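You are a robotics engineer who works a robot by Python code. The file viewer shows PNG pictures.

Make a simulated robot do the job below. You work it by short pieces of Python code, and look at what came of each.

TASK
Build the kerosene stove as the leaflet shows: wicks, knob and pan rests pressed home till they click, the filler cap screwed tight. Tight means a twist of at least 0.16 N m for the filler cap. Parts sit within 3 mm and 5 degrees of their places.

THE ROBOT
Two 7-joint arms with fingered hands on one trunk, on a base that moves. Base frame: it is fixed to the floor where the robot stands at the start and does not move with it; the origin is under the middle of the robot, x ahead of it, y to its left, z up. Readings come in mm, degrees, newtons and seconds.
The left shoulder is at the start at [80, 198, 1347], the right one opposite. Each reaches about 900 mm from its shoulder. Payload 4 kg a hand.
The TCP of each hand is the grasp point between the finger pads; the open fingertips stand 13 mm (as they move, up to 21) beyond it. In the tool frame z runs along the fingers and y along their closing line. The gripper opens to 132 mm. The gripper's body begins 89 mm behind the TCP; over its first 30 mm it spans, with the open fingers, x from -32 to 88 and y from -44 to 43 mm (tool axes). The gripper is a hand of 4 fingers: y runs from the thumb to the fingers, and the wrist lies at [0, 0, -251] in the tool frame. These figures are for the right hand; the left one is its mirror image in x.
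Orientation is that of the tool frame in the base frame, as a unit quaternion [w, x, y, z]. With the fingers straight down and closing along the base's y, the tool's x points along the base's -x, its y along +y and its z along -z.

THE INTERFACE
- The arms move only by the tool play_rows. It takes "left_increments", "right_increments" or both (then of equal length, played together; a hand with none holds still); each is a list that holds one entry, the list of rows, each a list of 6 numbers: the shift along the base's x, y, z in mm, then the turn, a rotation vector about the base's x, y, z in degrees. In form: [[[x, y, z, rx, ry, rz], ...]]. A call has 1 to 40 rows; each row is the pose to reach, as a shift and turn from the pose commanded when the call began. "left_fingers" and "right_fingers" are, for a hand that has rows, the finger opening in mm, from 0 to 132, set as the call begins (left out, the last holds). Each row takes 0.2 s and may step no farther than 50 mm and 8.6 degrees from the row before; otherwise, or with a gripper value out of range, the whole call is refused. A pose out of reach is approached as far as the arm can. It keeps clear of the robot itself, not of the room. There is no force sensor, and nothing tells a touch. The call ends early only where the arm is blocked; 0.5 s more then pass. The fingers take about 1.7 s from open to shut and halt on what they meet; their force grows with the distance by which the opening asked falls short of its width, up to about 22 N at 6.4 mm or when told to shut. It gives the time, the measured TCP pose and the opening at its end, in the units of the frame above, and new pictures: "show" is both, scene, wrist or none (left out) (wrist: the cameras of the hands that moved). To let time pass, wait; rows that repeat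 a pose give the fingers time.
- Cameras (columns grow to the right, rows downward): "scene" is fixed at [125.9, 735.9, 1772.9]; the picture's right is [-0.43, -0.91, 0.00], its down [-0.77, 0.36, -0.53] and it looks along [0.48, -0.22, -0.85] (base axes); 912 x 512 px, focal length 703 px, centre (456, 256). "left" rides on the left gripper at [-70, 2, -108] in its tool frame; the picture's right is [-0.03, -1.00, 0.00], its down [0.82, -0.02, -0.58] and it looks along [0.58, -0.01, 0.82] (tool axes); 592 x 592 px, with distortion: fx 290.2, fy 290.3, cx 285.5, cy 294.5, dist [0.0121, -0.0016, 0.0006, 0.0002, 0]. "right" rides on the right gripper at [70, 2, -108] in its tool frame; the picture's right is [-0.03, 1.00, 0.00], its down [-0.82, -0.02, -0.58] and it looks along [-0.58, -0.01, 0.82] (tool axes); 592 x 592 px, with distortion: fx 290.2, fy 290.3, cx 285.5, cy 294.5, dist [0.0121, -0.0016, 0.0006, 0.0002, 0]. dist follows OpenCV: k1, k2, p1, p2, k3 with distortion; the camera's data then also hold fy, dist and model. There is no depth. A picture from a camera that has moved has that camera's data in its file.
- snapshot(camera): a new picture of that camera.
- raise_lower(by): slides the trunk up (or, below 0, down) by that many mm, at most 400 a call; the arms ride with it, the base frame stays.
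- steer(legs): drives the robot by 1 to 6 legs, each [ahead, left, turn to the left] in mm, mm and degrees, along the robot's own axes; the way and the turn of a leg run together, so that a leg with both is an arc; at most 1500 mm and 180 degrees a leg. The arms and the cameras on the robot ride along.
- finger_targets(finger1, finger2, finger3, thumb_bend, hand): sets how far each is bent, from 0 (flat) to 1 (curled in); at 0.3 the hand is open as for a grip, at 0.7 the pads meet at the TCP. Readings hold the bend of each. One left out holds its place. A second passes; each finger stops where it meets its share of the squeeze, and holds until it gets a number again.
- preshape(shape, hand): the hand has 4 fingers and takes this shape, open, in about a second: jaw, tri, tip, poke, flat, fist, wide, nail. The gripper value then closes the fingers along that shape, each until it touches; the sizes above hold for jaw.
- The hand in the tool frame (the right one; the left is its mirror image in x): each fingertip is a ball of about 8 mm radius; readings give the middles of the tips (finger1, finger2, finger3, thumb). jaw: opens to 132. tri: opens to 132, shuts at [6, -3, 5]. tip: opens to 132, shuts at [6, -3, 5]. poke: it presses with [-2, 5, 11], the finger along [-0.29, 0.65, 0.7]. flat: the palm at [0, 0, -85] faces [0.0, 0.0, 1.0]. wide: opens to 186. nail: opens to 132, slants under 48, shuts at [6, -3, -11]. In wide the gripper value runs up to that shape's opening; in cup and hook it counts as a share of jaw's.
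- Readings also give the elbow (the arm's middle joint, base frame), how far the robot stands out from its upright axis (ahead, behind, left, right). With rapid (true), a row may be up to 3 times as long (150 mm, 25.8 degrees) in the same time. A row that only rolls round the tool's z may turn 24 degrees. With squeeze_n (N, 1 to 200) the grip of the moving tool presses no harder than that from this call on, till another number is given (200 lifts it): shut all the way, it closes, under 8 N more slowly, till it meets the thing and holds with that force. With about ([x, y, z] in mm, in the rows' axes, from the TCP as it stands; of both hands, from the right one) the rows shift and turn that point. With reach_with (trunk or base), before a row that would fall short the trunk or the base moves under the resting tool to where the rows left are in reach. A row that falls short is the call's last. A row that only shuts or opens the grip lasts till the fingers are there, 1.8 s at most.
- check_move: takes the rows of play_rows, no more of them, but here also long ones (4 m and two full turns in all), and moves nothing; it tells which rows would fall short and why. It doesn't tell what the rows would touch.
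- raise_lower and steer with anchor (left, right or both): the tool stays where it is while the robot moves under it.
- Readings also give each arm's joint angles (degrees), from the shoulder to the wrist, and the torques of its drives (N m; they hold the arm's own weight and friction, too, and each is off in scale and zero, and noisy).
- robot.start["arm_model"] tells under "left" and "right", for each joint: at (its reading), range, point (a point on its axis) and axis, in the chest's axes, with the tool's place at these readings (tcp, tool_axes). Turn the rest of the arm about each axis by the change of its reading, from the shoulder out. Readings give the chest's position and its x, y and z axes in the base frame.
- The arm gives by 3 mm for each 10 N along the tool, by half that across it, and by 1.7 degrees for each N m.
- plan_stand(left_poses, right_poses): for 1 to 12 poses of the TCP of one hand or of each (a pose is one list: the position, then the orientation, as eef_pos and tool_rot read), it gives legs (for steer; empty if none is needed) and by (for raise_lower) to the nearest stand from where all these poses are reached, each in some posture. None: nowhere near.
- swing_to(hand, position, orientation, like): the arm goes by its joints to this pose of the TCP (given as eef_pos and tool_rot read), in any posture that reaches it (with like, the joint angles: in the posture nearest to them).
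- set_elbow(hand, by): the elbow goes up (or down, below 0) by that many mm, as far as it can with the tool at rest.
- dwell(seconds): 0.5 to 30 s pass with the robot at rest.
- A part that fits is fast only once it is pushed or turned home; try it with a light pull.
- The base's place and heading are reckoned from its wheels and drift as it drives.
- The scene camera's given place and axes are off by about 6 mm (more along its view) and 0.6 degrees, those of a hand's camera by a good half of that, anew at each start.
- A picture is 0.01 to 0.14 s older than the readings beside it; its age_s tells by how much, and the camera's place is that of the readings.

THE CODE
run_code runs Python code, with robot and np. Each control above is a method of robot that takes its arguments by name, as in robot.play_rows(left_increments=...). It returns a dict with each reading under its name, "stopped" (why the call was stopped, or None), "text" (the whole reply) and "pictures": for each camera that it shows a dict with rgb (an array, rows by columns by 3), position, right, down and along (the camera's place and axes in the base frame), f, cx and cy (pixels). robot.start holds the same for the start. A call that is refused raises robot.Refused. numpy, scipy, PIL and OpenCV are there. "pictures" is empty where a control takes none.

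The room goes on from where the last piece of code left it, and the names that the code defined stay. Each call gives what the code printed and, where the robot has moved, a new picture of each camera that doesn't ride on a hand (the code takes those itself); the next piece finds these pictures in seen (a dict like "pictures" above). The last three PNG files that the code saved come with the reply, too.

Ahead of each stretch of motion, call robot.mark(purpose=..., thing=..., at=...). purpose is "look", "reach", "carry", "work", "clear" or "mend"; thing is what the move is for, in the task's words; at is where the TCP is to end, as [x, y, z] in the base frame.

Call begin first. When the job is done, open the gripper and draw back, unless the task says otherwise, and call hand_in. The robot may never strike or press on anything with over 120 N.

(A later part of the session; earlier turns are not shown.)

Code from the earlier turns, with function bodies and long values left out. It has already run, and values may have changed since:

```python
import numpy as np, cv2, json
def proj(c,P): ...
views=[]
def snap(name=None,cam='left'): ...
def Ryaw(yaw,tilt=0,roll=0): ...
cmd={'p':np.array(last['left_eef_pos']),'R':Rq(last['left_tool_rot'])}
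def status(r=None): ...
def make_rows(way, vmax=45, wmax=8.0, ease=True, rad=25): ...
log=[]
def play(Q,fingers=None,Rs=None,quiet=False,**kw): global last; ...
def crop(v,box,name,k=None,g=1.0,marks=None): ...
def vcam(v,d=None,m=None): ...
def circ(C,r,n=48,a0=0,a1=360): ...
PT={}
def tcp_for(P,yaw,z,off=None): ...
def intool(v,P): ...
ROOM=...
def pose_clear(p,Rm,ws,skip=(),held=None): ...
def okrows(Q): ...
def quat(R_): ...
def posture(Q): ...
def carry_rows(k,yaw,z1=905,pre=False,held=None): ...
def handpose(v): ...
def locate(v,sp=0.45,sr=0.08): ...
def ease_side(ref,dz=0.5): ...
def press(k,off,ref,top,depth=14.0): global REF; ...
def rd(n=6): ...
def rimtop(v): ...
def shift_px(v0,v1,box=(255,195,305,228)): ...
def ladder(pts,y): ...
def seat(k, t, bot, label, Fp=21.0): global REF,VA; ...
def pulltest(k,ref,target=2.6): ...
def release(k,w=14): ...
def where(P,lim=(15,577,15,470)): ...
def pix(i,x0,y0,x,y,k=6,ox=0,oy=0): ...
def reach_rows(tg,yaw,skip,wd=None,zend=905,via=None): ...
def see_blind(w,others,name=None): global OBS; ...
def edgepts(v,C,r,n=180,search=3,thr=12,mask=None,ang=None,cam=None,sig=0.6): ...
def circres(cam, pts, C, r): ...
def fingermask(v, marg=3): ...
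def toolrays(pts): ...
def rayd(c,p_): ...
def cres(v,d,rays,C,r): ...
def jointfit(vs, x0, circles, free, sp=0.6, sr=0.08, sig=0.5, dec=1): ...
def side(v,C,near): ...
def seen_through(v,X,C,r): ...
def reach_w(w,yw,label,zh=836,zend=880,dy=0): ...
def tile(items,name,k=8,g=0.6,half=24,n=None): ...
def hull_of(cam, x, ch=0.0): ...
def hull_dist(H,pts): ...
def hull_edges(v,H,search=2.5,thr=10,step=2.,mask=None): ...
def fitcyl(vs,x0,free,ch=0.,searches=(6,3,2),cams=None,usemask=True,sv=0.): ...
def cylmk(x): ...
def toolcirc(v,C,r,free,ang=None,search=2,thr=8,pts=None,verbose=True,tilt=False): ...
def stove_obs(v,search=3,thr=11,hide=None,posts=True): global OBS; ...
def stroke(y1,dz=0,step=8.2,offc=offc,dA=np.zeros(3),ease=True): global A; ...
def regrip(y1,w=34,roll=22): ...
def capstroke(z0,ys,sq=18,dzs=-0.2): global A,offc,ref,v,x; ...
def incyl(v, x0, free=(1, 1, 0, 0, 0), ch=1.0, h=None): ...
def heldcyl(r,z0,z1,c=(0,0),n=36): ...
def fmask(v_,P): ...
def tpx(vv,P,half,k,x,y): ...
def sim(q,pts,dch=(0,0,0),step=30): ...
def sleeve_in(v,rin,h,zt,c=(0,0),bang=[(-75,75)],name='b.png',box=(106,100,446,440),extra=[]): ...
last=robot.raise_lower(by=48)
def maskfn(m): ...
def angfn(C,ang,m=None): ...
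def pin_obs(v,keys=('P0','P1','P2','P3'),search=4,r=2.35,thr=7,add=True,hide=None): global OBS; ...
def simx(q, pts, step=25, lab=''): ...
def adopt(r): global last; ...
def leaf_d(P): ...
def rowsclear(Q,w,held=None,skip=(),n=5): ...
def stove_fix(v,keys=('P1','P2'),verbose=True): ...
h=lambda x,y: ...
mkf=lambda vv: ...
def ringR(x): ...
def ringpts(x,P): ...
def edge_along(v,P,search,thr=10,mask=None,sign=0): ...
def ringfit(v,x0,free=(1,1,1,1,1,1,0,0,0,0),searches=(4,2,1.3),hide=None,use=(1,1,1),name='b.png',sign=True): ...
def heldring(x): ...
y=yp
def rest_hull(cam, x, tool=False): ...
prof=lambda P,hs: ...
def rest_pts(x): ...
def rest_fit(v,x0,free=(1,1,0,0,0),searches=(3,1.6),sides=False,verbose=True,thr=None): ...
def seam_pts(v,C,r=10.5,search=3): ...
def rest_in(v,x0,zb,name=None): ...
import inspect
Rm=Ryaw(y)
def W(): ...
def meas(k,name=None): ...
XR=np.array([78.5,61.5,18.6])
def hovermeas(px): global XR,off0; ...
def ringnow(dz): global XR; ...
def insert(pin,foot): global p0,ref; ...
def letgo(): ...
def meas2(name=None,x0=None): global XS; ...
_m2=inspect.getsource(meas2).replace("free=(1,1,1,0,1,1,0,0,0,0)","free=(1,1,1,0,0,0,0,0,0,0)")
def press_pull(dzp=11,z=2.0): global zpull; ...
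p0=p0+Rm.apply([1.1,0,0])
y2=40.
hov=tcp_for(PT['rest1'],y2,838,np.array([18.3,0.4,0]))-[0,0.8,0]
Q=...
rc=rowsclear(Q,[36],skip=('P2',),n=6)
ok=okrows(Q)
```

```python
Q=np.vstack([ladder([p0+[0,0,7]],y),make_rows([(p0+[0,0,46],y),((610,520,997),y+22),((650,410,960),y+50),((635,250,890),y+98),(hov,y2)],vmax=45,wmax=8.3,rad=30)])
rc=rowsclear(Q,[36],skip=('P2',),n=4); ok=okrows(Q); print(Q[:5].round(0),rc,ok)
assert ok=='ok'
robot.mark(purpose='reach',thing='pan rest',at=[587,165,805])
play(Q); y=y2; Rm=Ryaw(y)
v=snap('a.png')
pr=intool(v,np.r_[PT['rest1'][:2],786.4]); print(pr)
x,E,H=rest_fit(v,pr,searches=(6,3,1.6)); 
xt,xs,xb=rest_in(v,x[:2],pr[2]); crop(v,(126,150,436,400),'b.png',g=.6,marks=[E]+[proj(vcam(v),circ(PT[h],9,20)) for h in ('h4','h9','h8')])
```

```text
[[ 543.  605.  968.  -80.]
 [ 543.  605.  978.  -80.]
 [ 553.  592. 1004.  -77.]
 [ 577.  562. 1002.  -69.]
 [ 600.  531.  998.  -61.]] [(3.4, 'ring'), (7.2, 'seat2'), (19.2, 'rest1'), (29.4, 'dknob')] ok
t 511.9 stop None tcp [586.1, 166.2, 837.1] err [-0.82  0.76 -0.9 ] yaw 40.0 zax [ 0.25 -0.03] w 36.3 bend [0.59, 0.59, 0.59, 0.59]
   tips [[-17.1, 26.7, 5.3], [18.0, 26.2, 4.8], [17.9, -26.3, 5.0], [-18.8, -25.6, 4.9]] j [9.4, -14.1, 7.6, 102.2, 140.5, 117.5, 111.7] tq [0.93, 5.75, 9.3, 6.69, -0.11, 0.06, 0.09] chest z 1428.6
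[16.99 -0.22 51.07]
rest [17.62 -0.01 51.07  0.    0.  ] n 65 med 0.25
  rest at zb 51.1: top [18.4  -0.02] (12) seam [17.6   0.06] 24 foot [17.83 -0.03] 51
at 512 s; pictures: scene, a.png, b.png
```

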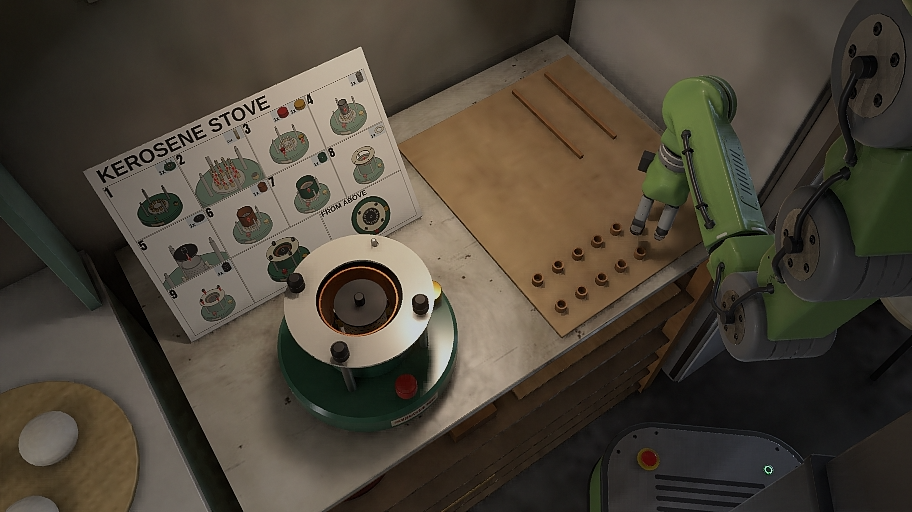

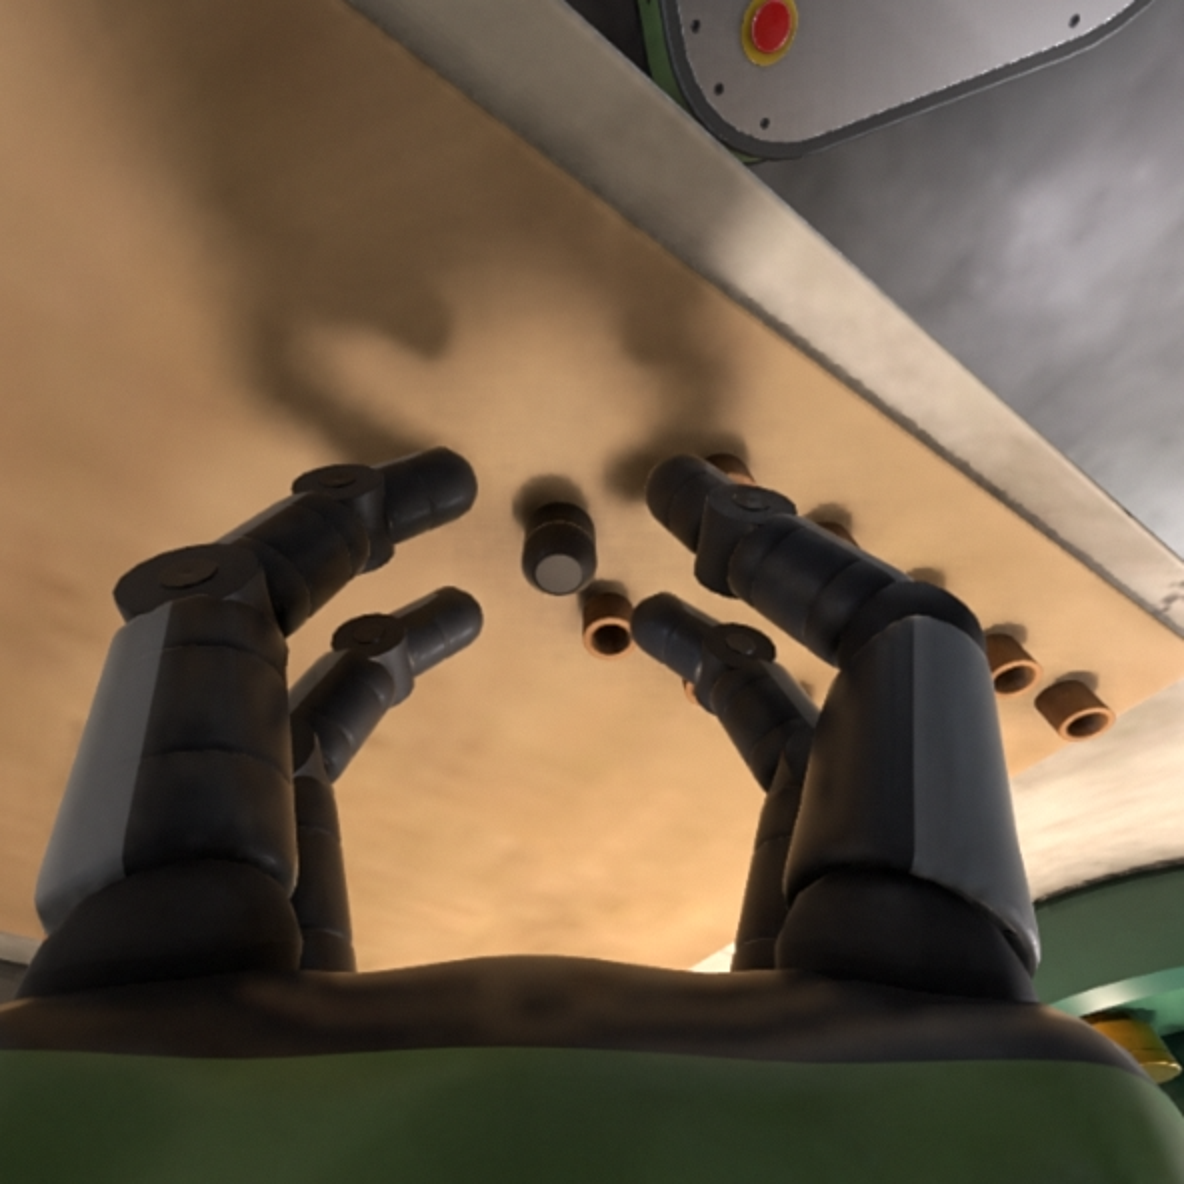

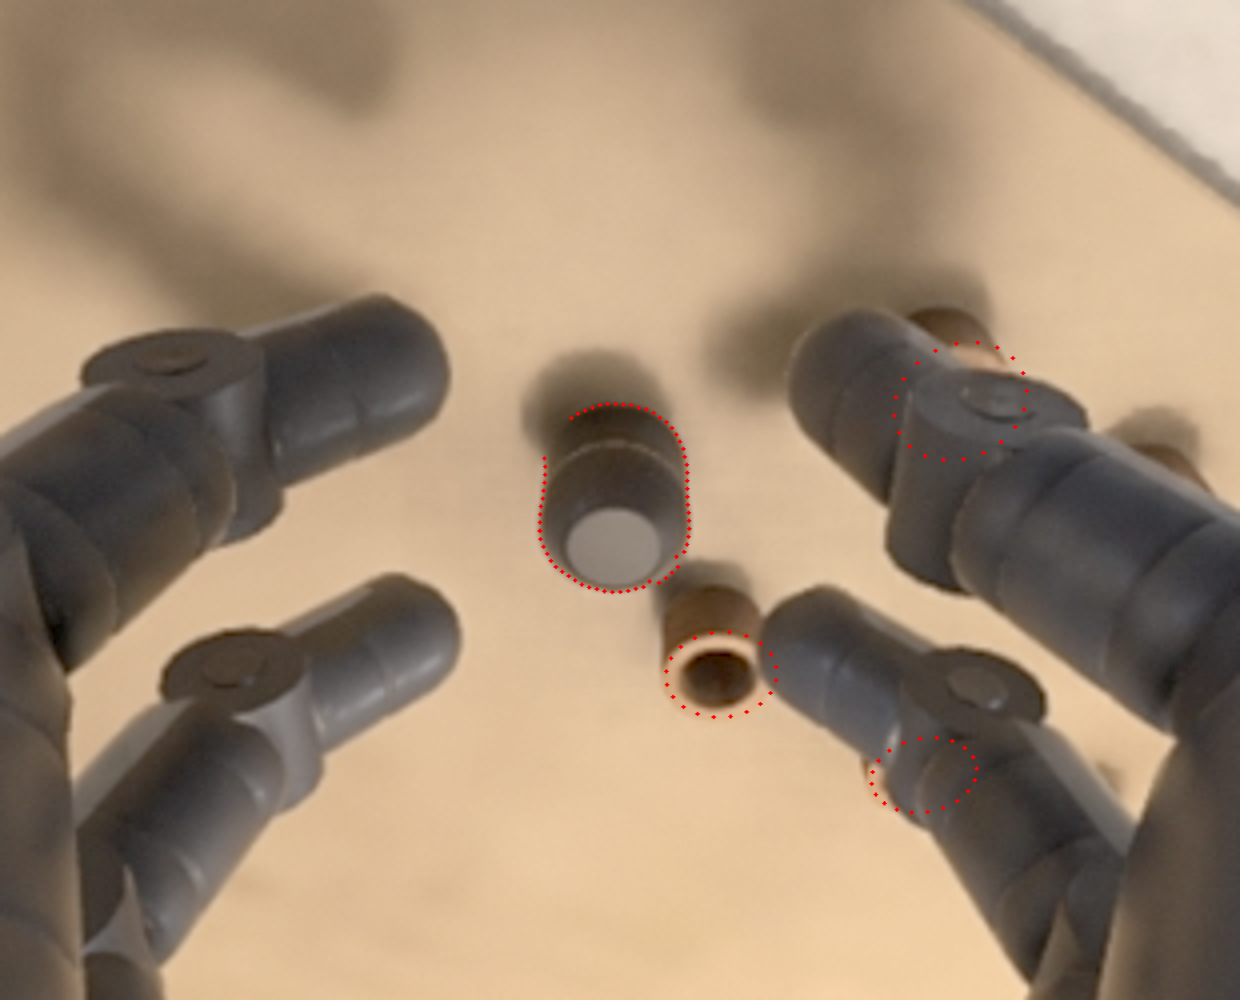

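```python
p1=cmd['p']+Rm.apply([-0.9,-0.3,0]); p1[2]=805.5
ref=last
play(ladder([p1+[0,0,20],p1+[0,0,7],p1+[0,0,1.5],p1],y),fingers=31); W()
v=snap(); pr=intool(v,np.r_[PT['rest1'][:2],786.4]); print(pr)
xt,xs,xb=rest_in(v,[18.5,.3],18.7,'a.png')
if abs(xs[0]-18.5)<1.0 and abs(xs[1]-.3)<1.3:
    play(ladder([p1],y),fingers=11,squeeze_n=200)
    v=snap(); xt2,xs2,xb2=rest_in(v,xs[:2],18.7,'b.png')
```

```text
t 513.2 stop None tcp [585.3, 166.7, 804.3] err [-0.74  1.61 -1.2 ] yaw 40.0 zax [ 0.15 -0.07] w 30.0 bend [0.61, 0.6, 0.61, 0.61]
   tips [[-18.0, 23.0, 5.1], [17.2, 24.6, 4.0], [18.0, -23.1, 5.3], [-19.5, -23.0, 6.0]] j [9.2, -12.3, 4.4, 97.8, 144.9, 109.1, 116.3] tq [0.48, 6.14, 9.18, 6.7, -0.16, 0.06, 0.12] chest z 1428.6
   F [ 0.06 -0.1  -0.17] z 804.3
[18.29  0.44 18.21]
  rest at zb 18.7: top [19.78  0.8 ] (12) seam [19.32  0.65] 24 foot [19.56  0.5 ] 44
t 514.5 stop None tcp [585.6, 166.6, 804.7] err [-0.44  1.51 -0.8 ] yaw 40.0 zax [ 0.25 -0.03] w 11.4 bend [0.67, 0.64, 0.64, 0.67]
   tips [[-18.3, 13.5, 4.8], [18.1, 16.9, 6.2], [18.4, -16.5, 5.8], [-18.9, -13.3, 5.5]] j [9.2, -12.3, 4.5, 97.8, 144.9, 109.1, 116.3] tq [0.75, 4.86, 9.03, 6.84, -0.28, 0.18, 0.15] chest z 1428.6
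  rest at zb 18.7: top [19.65  0.62] (13) seam [19.13  0.49] 25 foot [19.45  0.41] 42
at 515 s; pictures: scene, a.png, b.png
```

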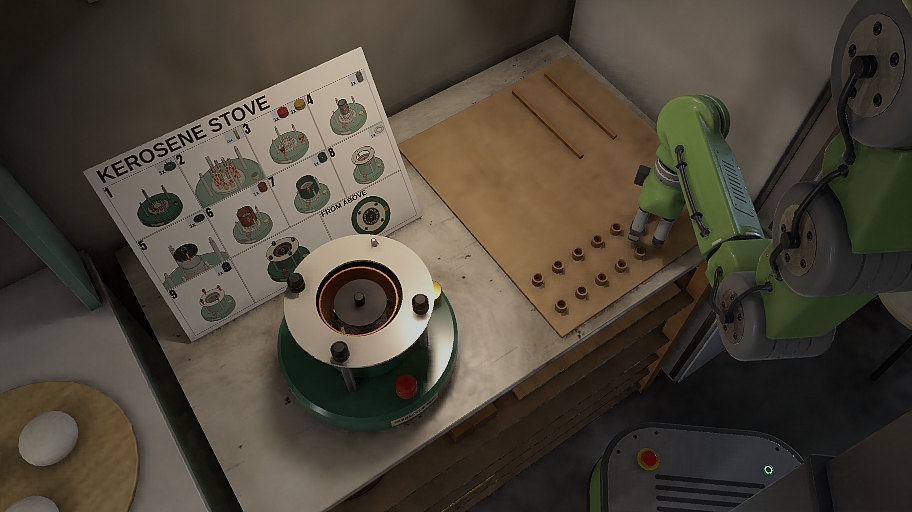

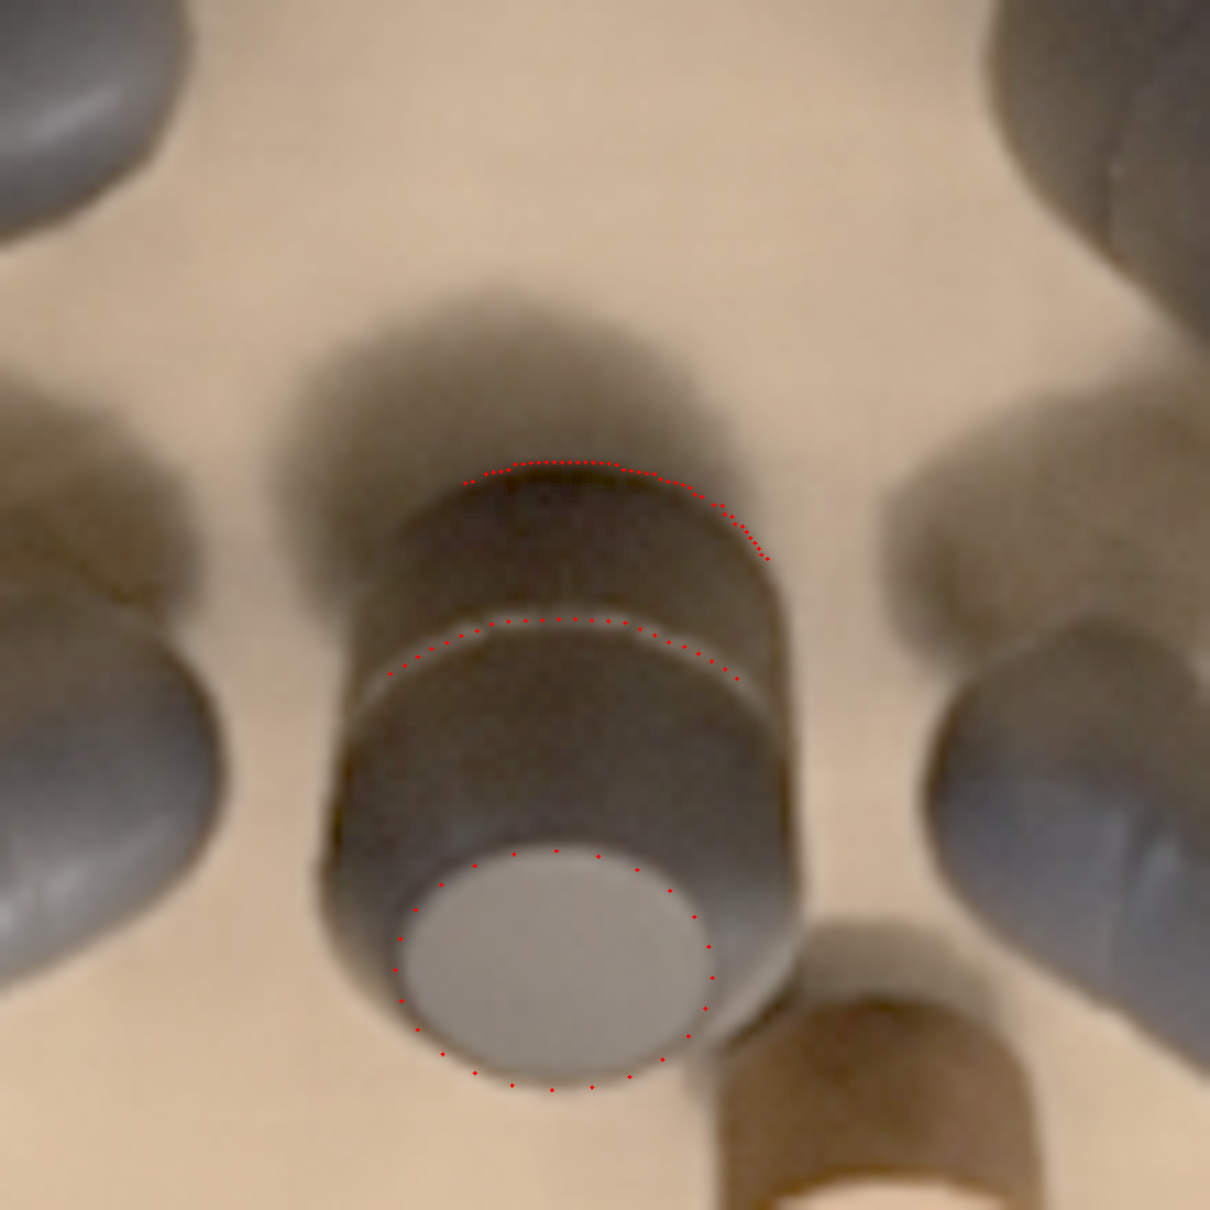

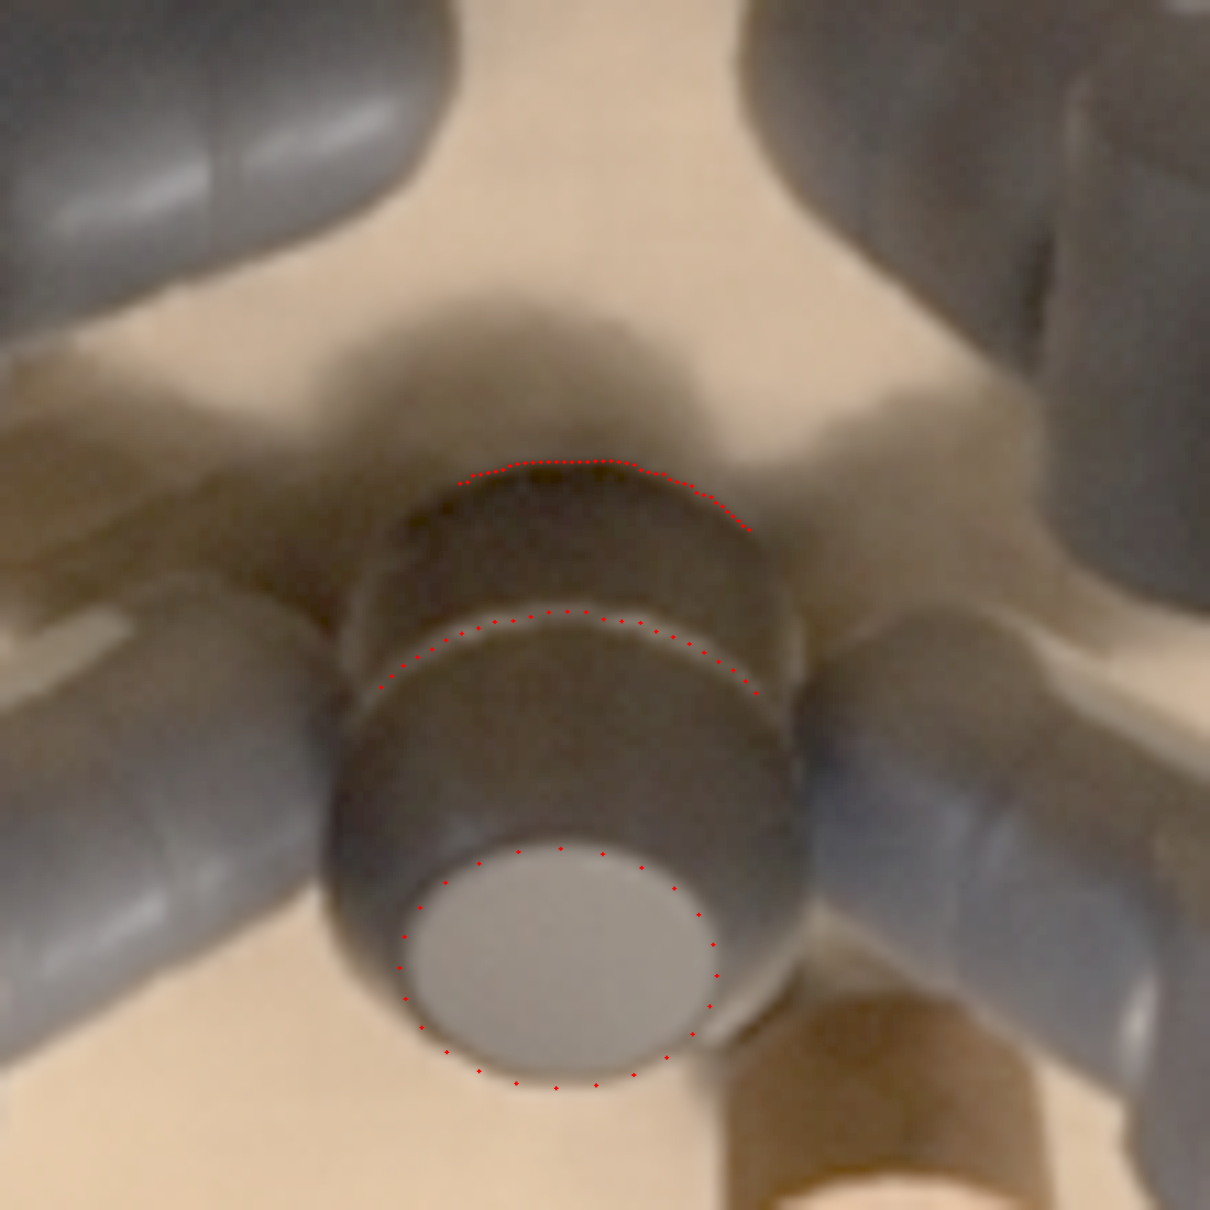

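```python
play(ladder([p1],y),fingers=7.8,squeeze_n=200); W()
v=snap('a.png'); xt2,xs2,xb2=rest_in(v,xs[:2],18.7,'b.png')
```

```text
t 515.2 stop None tcp [585.2, 166.9, 804.2] err [-0.84  1.81 -1.3 ] yaw 40.0 zax [ 0.25 -0.03] w 9.4 bend [0.72, 0.65, 0.65, 0.68]
   tips [[-17.9, 6.1, 2.8], [18.1, 15.6, 5.2], [18.2, -15.0, 6.0], [-19.6, -7.3, 3.3]] j [9.2, -12.3, 4.4, 97.8, 144.9, 109.1, 116.3] tq [1.02, 6.68, 9.22, 6.44, -0.11, 0.06, 0.1] chest z 1428.6
   F [0.08 0.14 0.48] z 804.2
  rest at zb 18.7: top [19.77 -0.02] (13) seam [19.33 -0.13] 25 foot [19.58 -0.27] 37
at 515 s; pictures: scene, a.png, b.png
```

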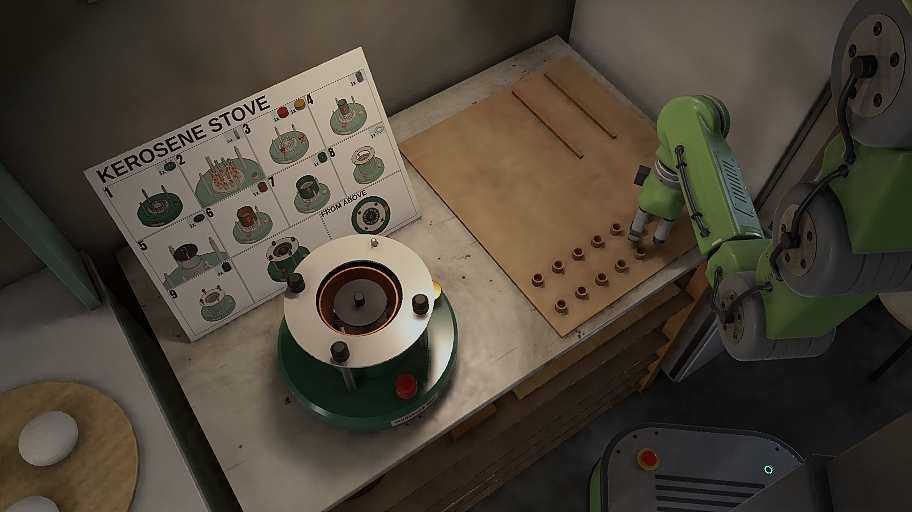

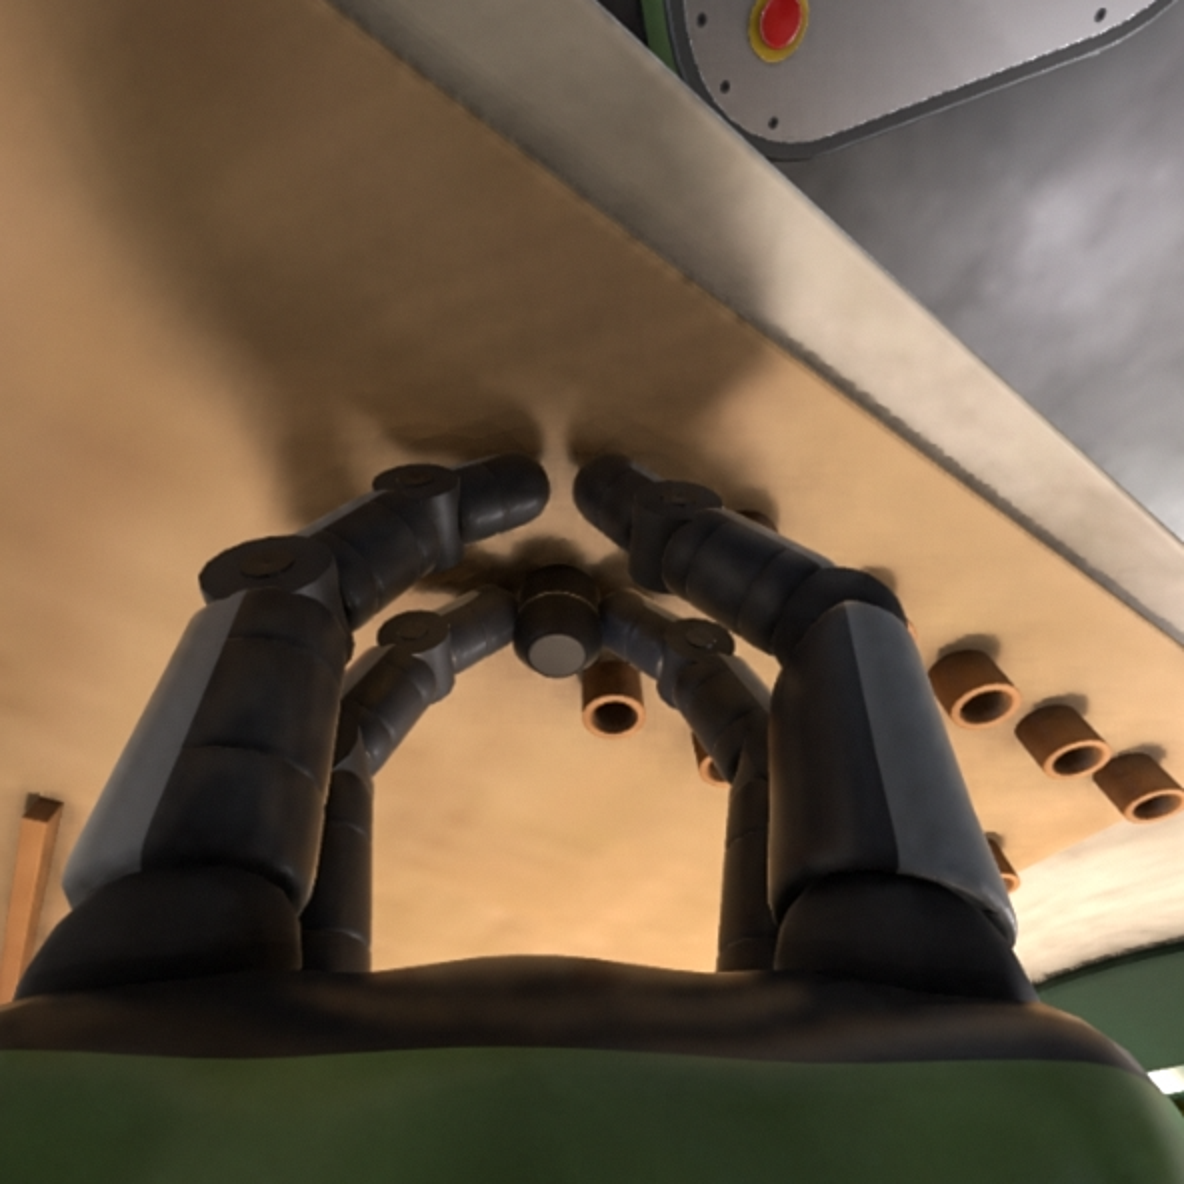

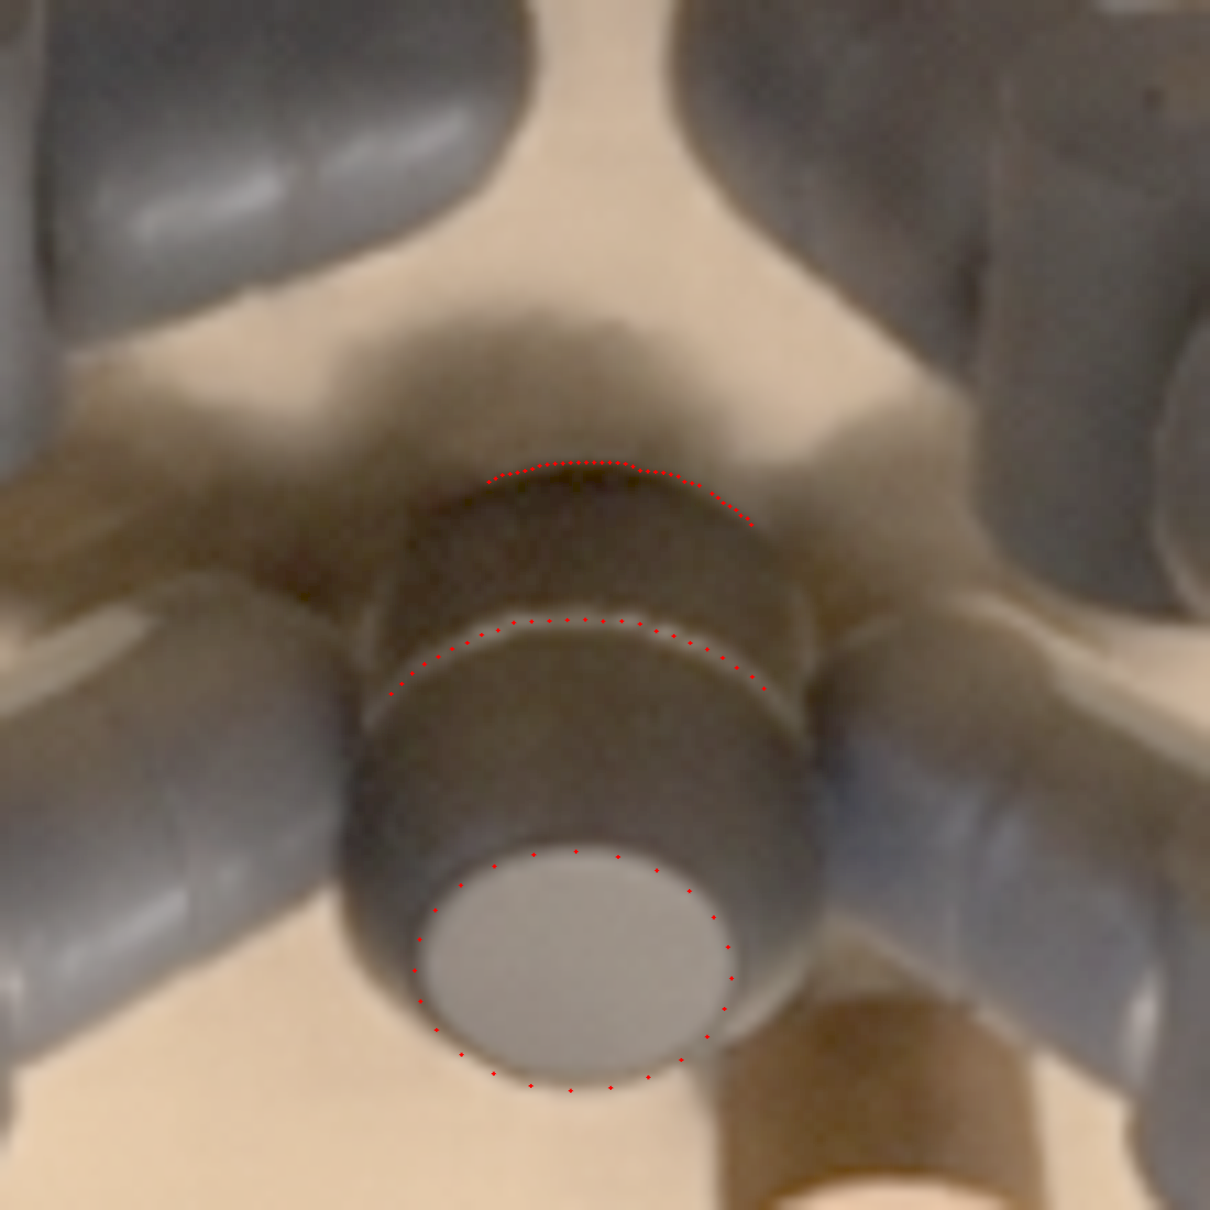

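```python
v=snap('a.png'); xt2,xs2,xb2=rest_in(v,xs[:2],18.7,'b.png')
r=robot.snapshot(camera='left'); print({k:r[k] for k in r if k.startswith('left') and k not in('left_joint torques',)})
K='P3'; inh=np.array([19.0,0.0]); zb=18.2
tgt=tcp_for(PT[K],y,998.5,np.r_[inh,0])+np.array([0.3,-0.8,0]); print(tgt)
Q=np.vstack([ladder([cmd['p']+[0,0,6]],y),make_rows([(cmd['p']+[0,0,50],y),((640,270,905),y),((655,430,975),y),((653,540,998),y),(tgt,y)],vmax=48,rad=50)])
ROOM.pop('rest1',None)
rc=rowsclear(Q,[10],held=heldcyl(10.6,-6,18,inh),n=6); ok=okrows(Q); ps=posture(Q); print(Q.round(0),rc,ok,ps)
```

```text
rest at zb 18.7: top [19.78 -0.03] (12) seam [19.32 -0.13] 25 foot [19.55 -0.28] 35
{}
[650.31 596.02 998.5 ]
[[586. 165. 812.  40.]
 [586. 165. 826.  40.]
 [594. 180. 859.  40.]
 [612. 215. 879.  40.]
 [630. 253. 897.  40.]
 [641. 293. 915.  40.]
 [646. 335. 933.  40.]
 [650. 376. 951.  40.]
 [653. 418. 968.  40.]
 [654. 461. 981.  40.]
 [654. 506. 991.  40.]
 [652. 551. 997.  40.]
 [651. 582. 998.  40.]
 [650. 596. 998.  40.]] [(25.9, 'P3'), (36.8, 'ring'), (67.3, 'seat2'), (74.3, 'dknob'), (77.5, 'P2'), (89.3, 'seat0')] ok zone j1-3 [ 12. -14.  10.] | j4 min 72 j6 max 156 j7 24..116 | end [ 75.  11.  31.  72. 119. 150.  24.]
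at 515 s; pictures: scene, a.png, b.png
```

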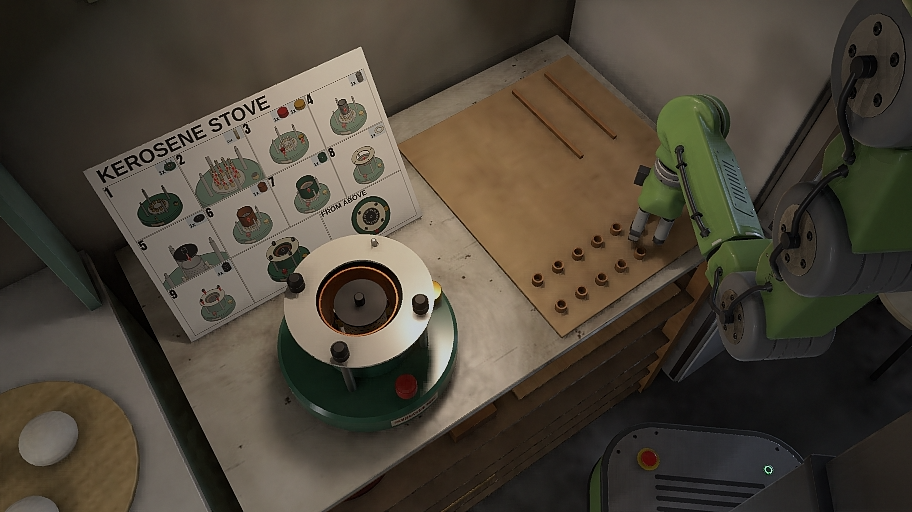

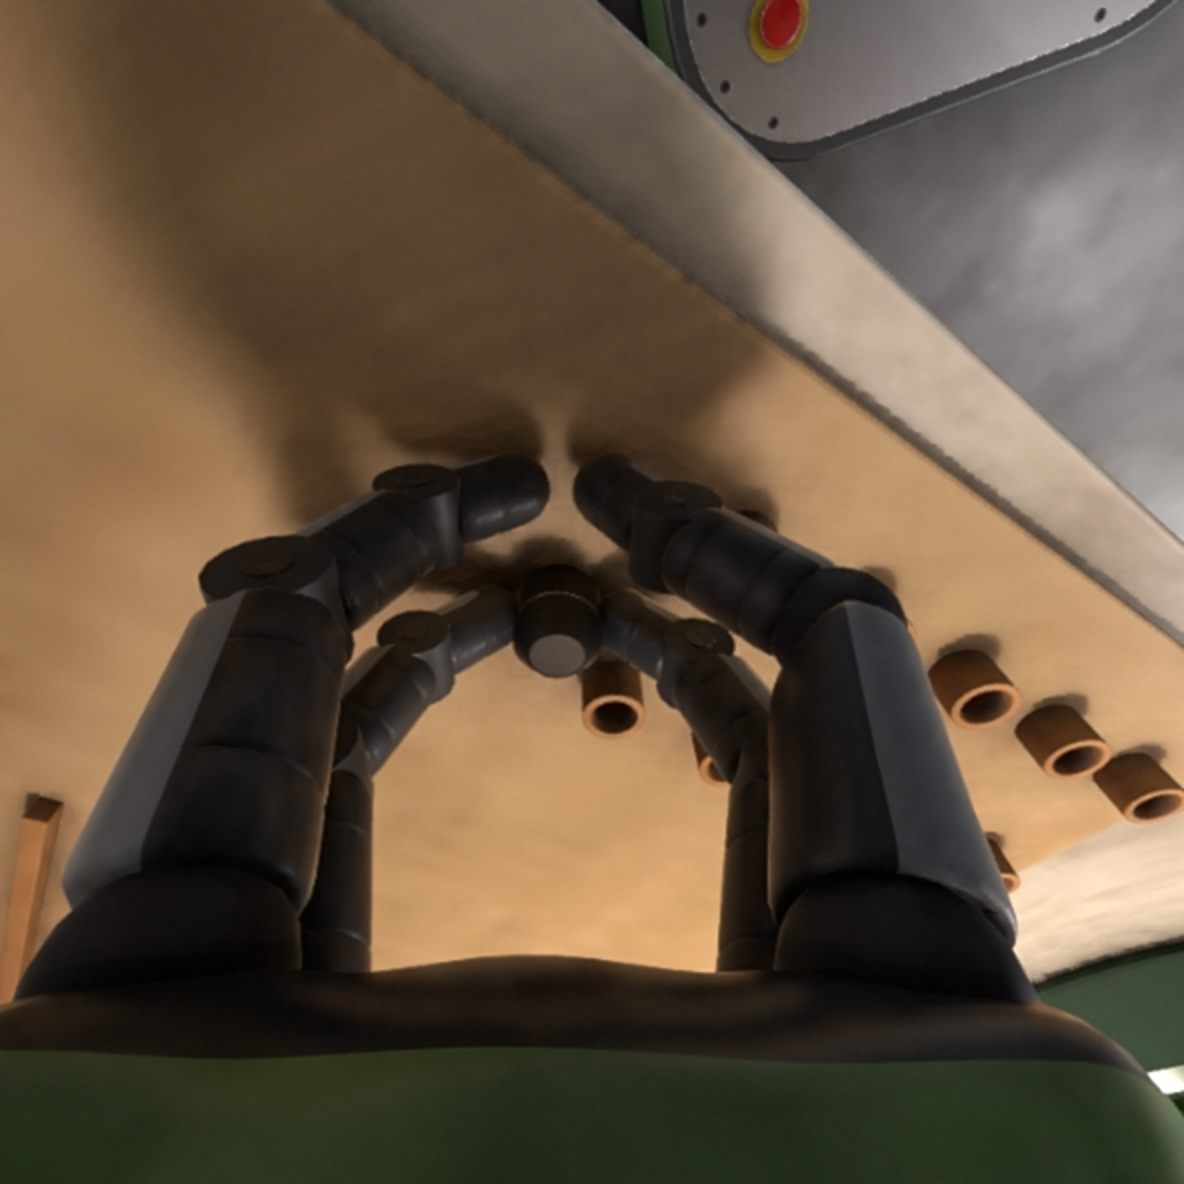

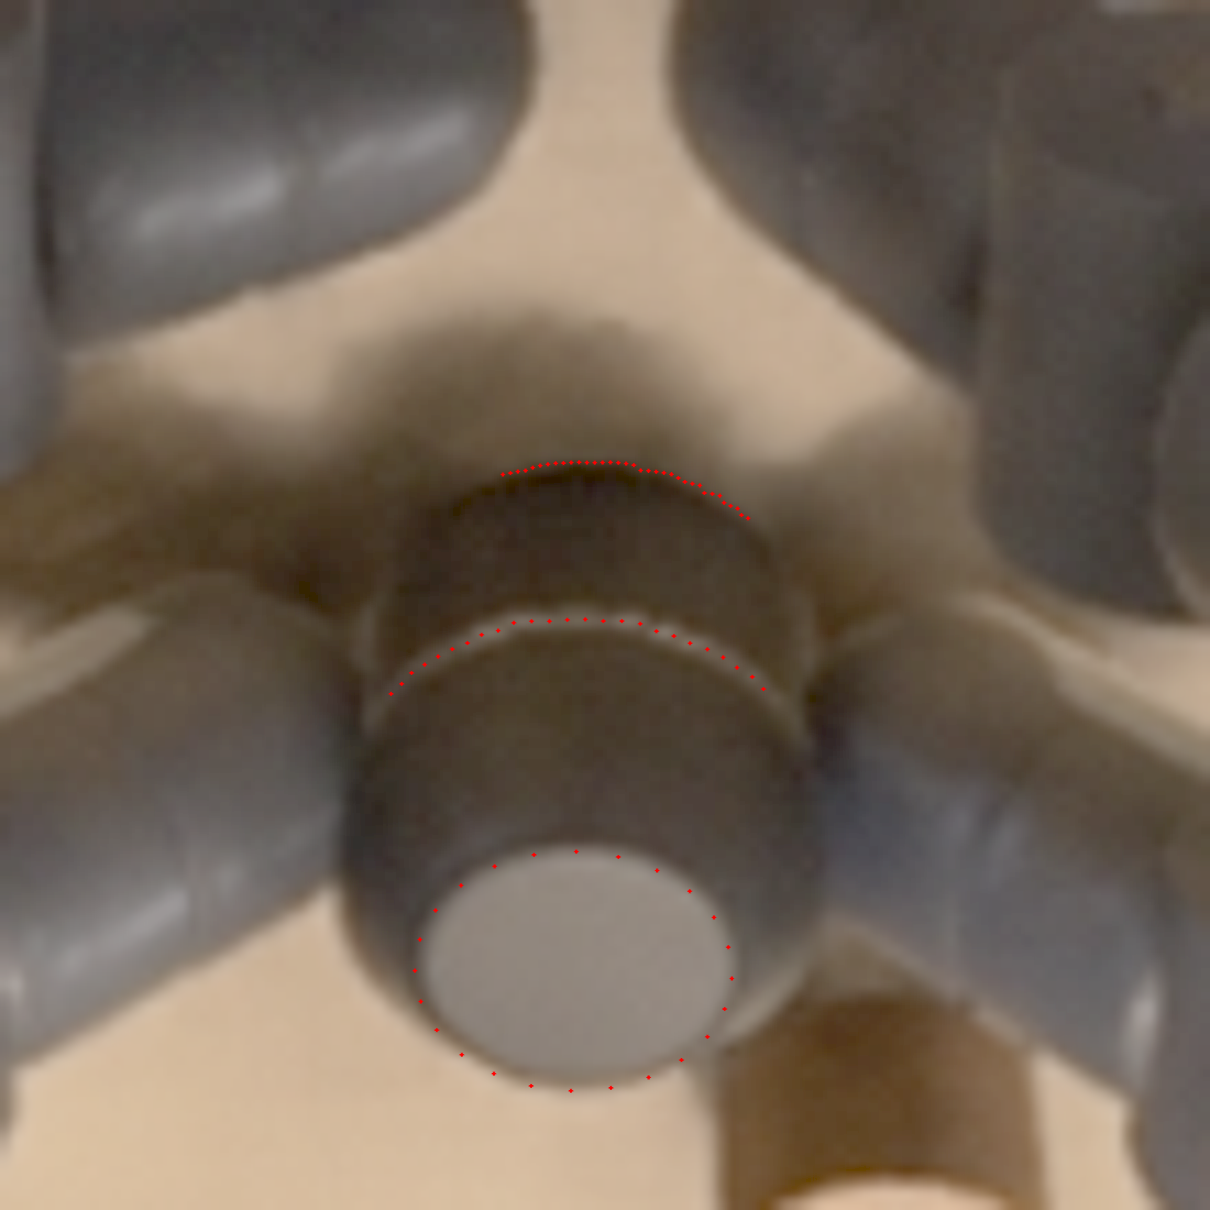

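```python
last=robot.dwell(seconds=0.5); status()
v=snap('a.png'); xt2,xs2,xb2=rest_in(v,xs[:2],18.7,'b.png')
```

```text
t 515.9 stop None tcp [585.4, 166.8, 804.5] err [-0.64  1.71 -1.  ] yaw 40.0 zax [ 0.25 -0.03] w 8.3 bend [0.68, 0.65, 0.65, 0.68]
   tips [[-17.9, 11.4, 4.9], [17.7, 15.8, 7.3], [17.9, -16.0, 7.0], [-19.2, -11.5, 4.9]] j [9.2, -12.3, 4.5, 97.8, 144.9, 109.1, 116.3] tq [0.69, 6.39, 9.26, 6.85, -0.11, 0.01, 0.11] chest z 1428.6
  rest at zb 18.7: top [19.69  0.15] (13) seam [19.26  0.06] 25 foot [19.51  0.06] 36
at 516 s; pictures: scene, a.png, b.png
```

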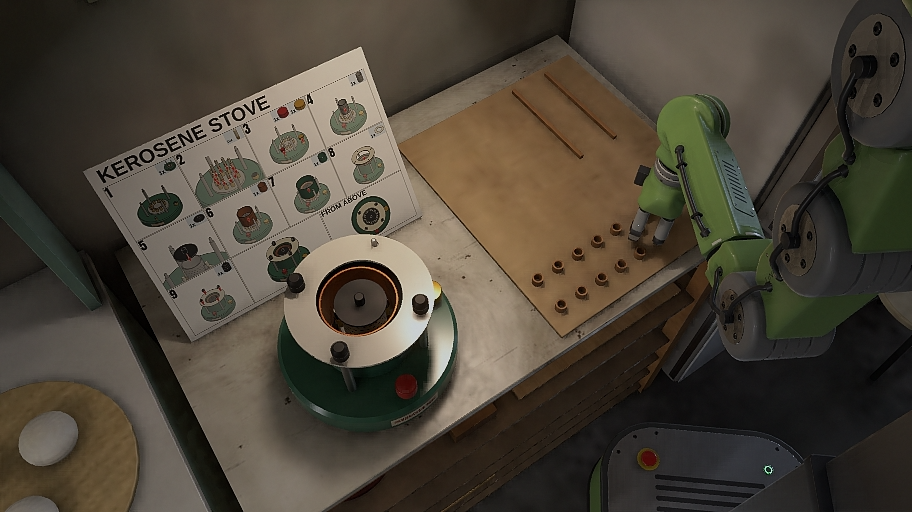

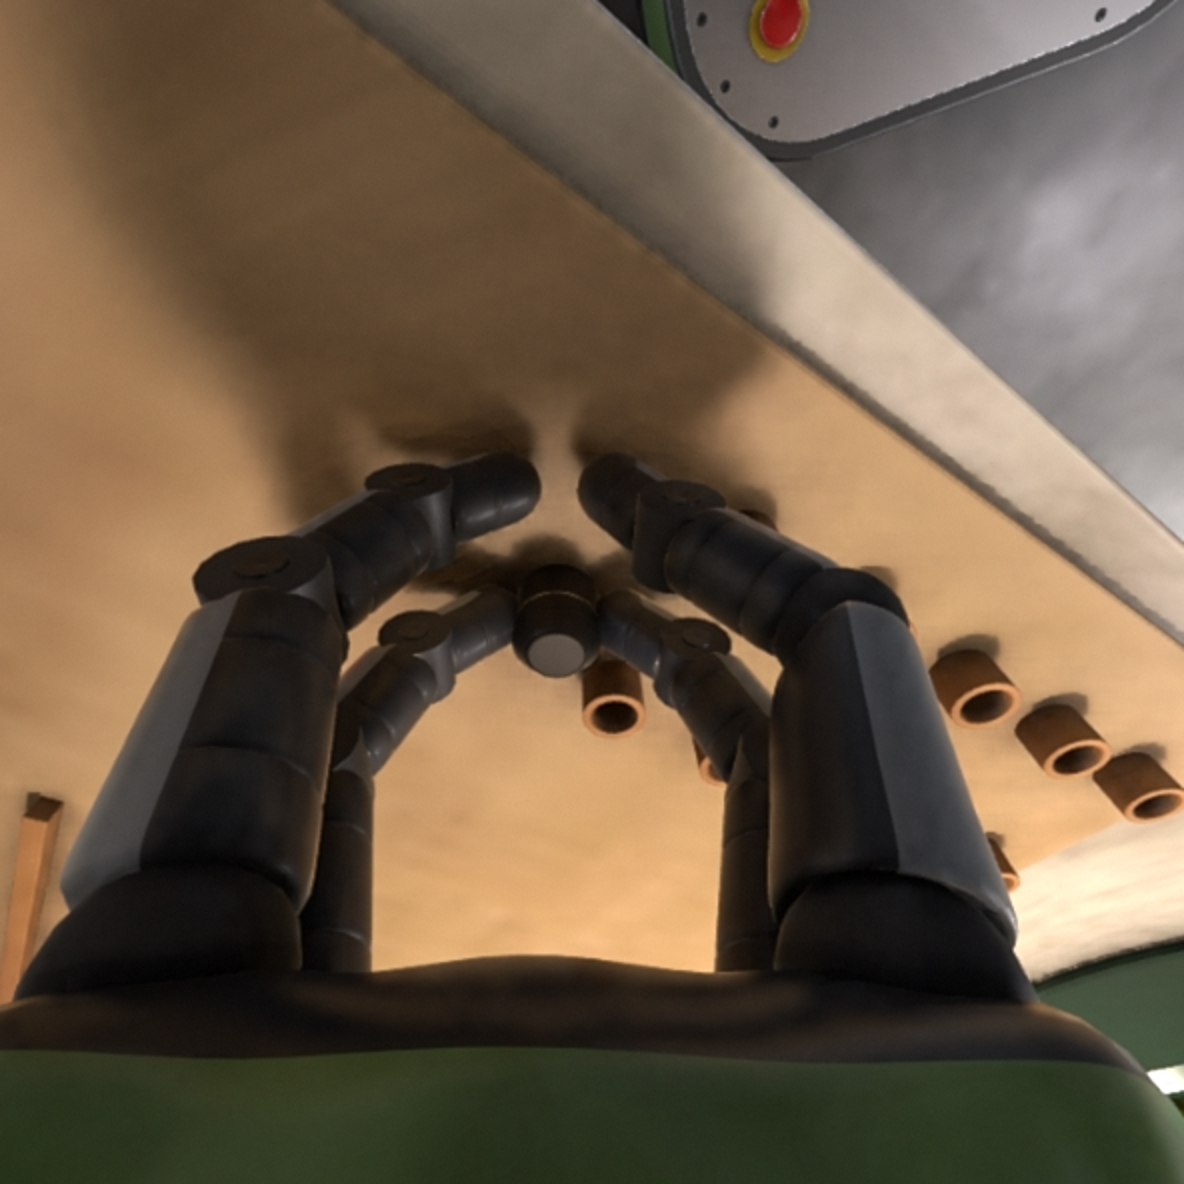

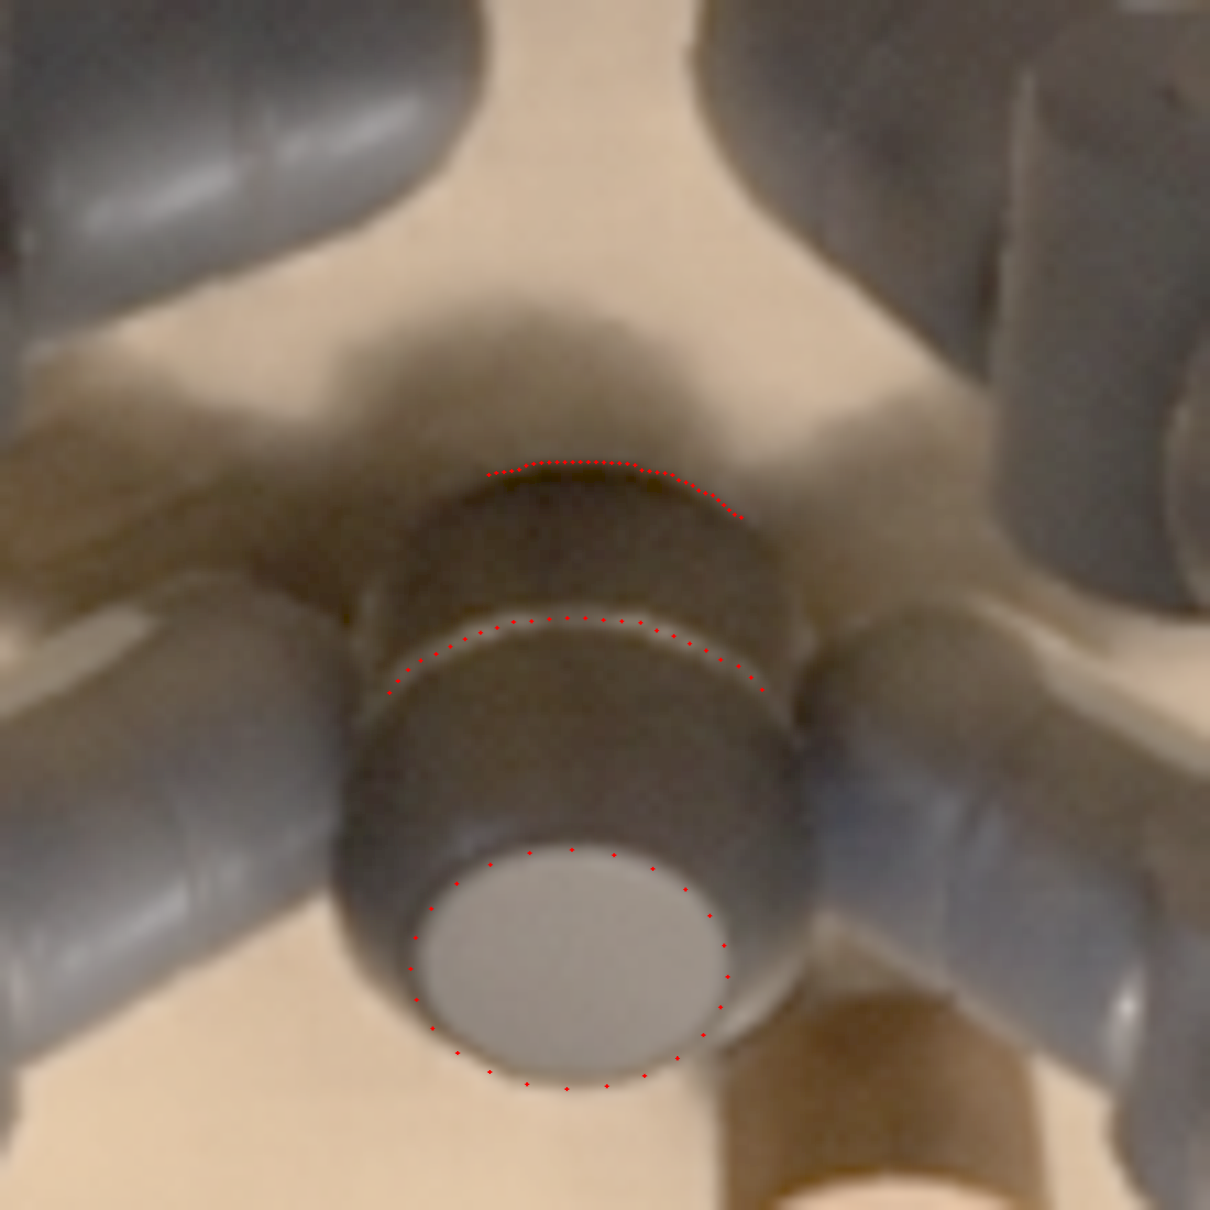

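```python
play(ladder([p1],y),fingers=0,squeeze_n=200); W()
v=snap('a.png'); xt2,xs2,xb2=rest_in(v,xs[:2],18.7,'b.png')
```

```text
t 516.8 stop None tcp [585.4, 166.8, 804.3] err [-0.64  1.71 -1.2 ] yaw 40.0 zax [ 0.25 -0.03] w 3.7 bend [0.72, 0.66, 0.66, 0.72]
   tips [[-18.7, 5.1, 4.2], [17.8, 14.2, 5.7], [18.7, -14.8, 6.5], [-18.6, -5.4, 4.2]] j [9.2, -12.3, 4.4, 97.8, 144.9, 109.1, 116.3] tq [1.02, 6.24, 9.42, 6.67, -0.15, 0.06, 0.1] chest z 1428.6
   F [ 0.1  -0.1  -0.24] z 804.3
  rest at zb 18.7: top [21.15  0.16] (13) seam [20.48  0.17] 25 foot [nan nan] 0
at 517 s; pictures: scene, a.png, b.png
```

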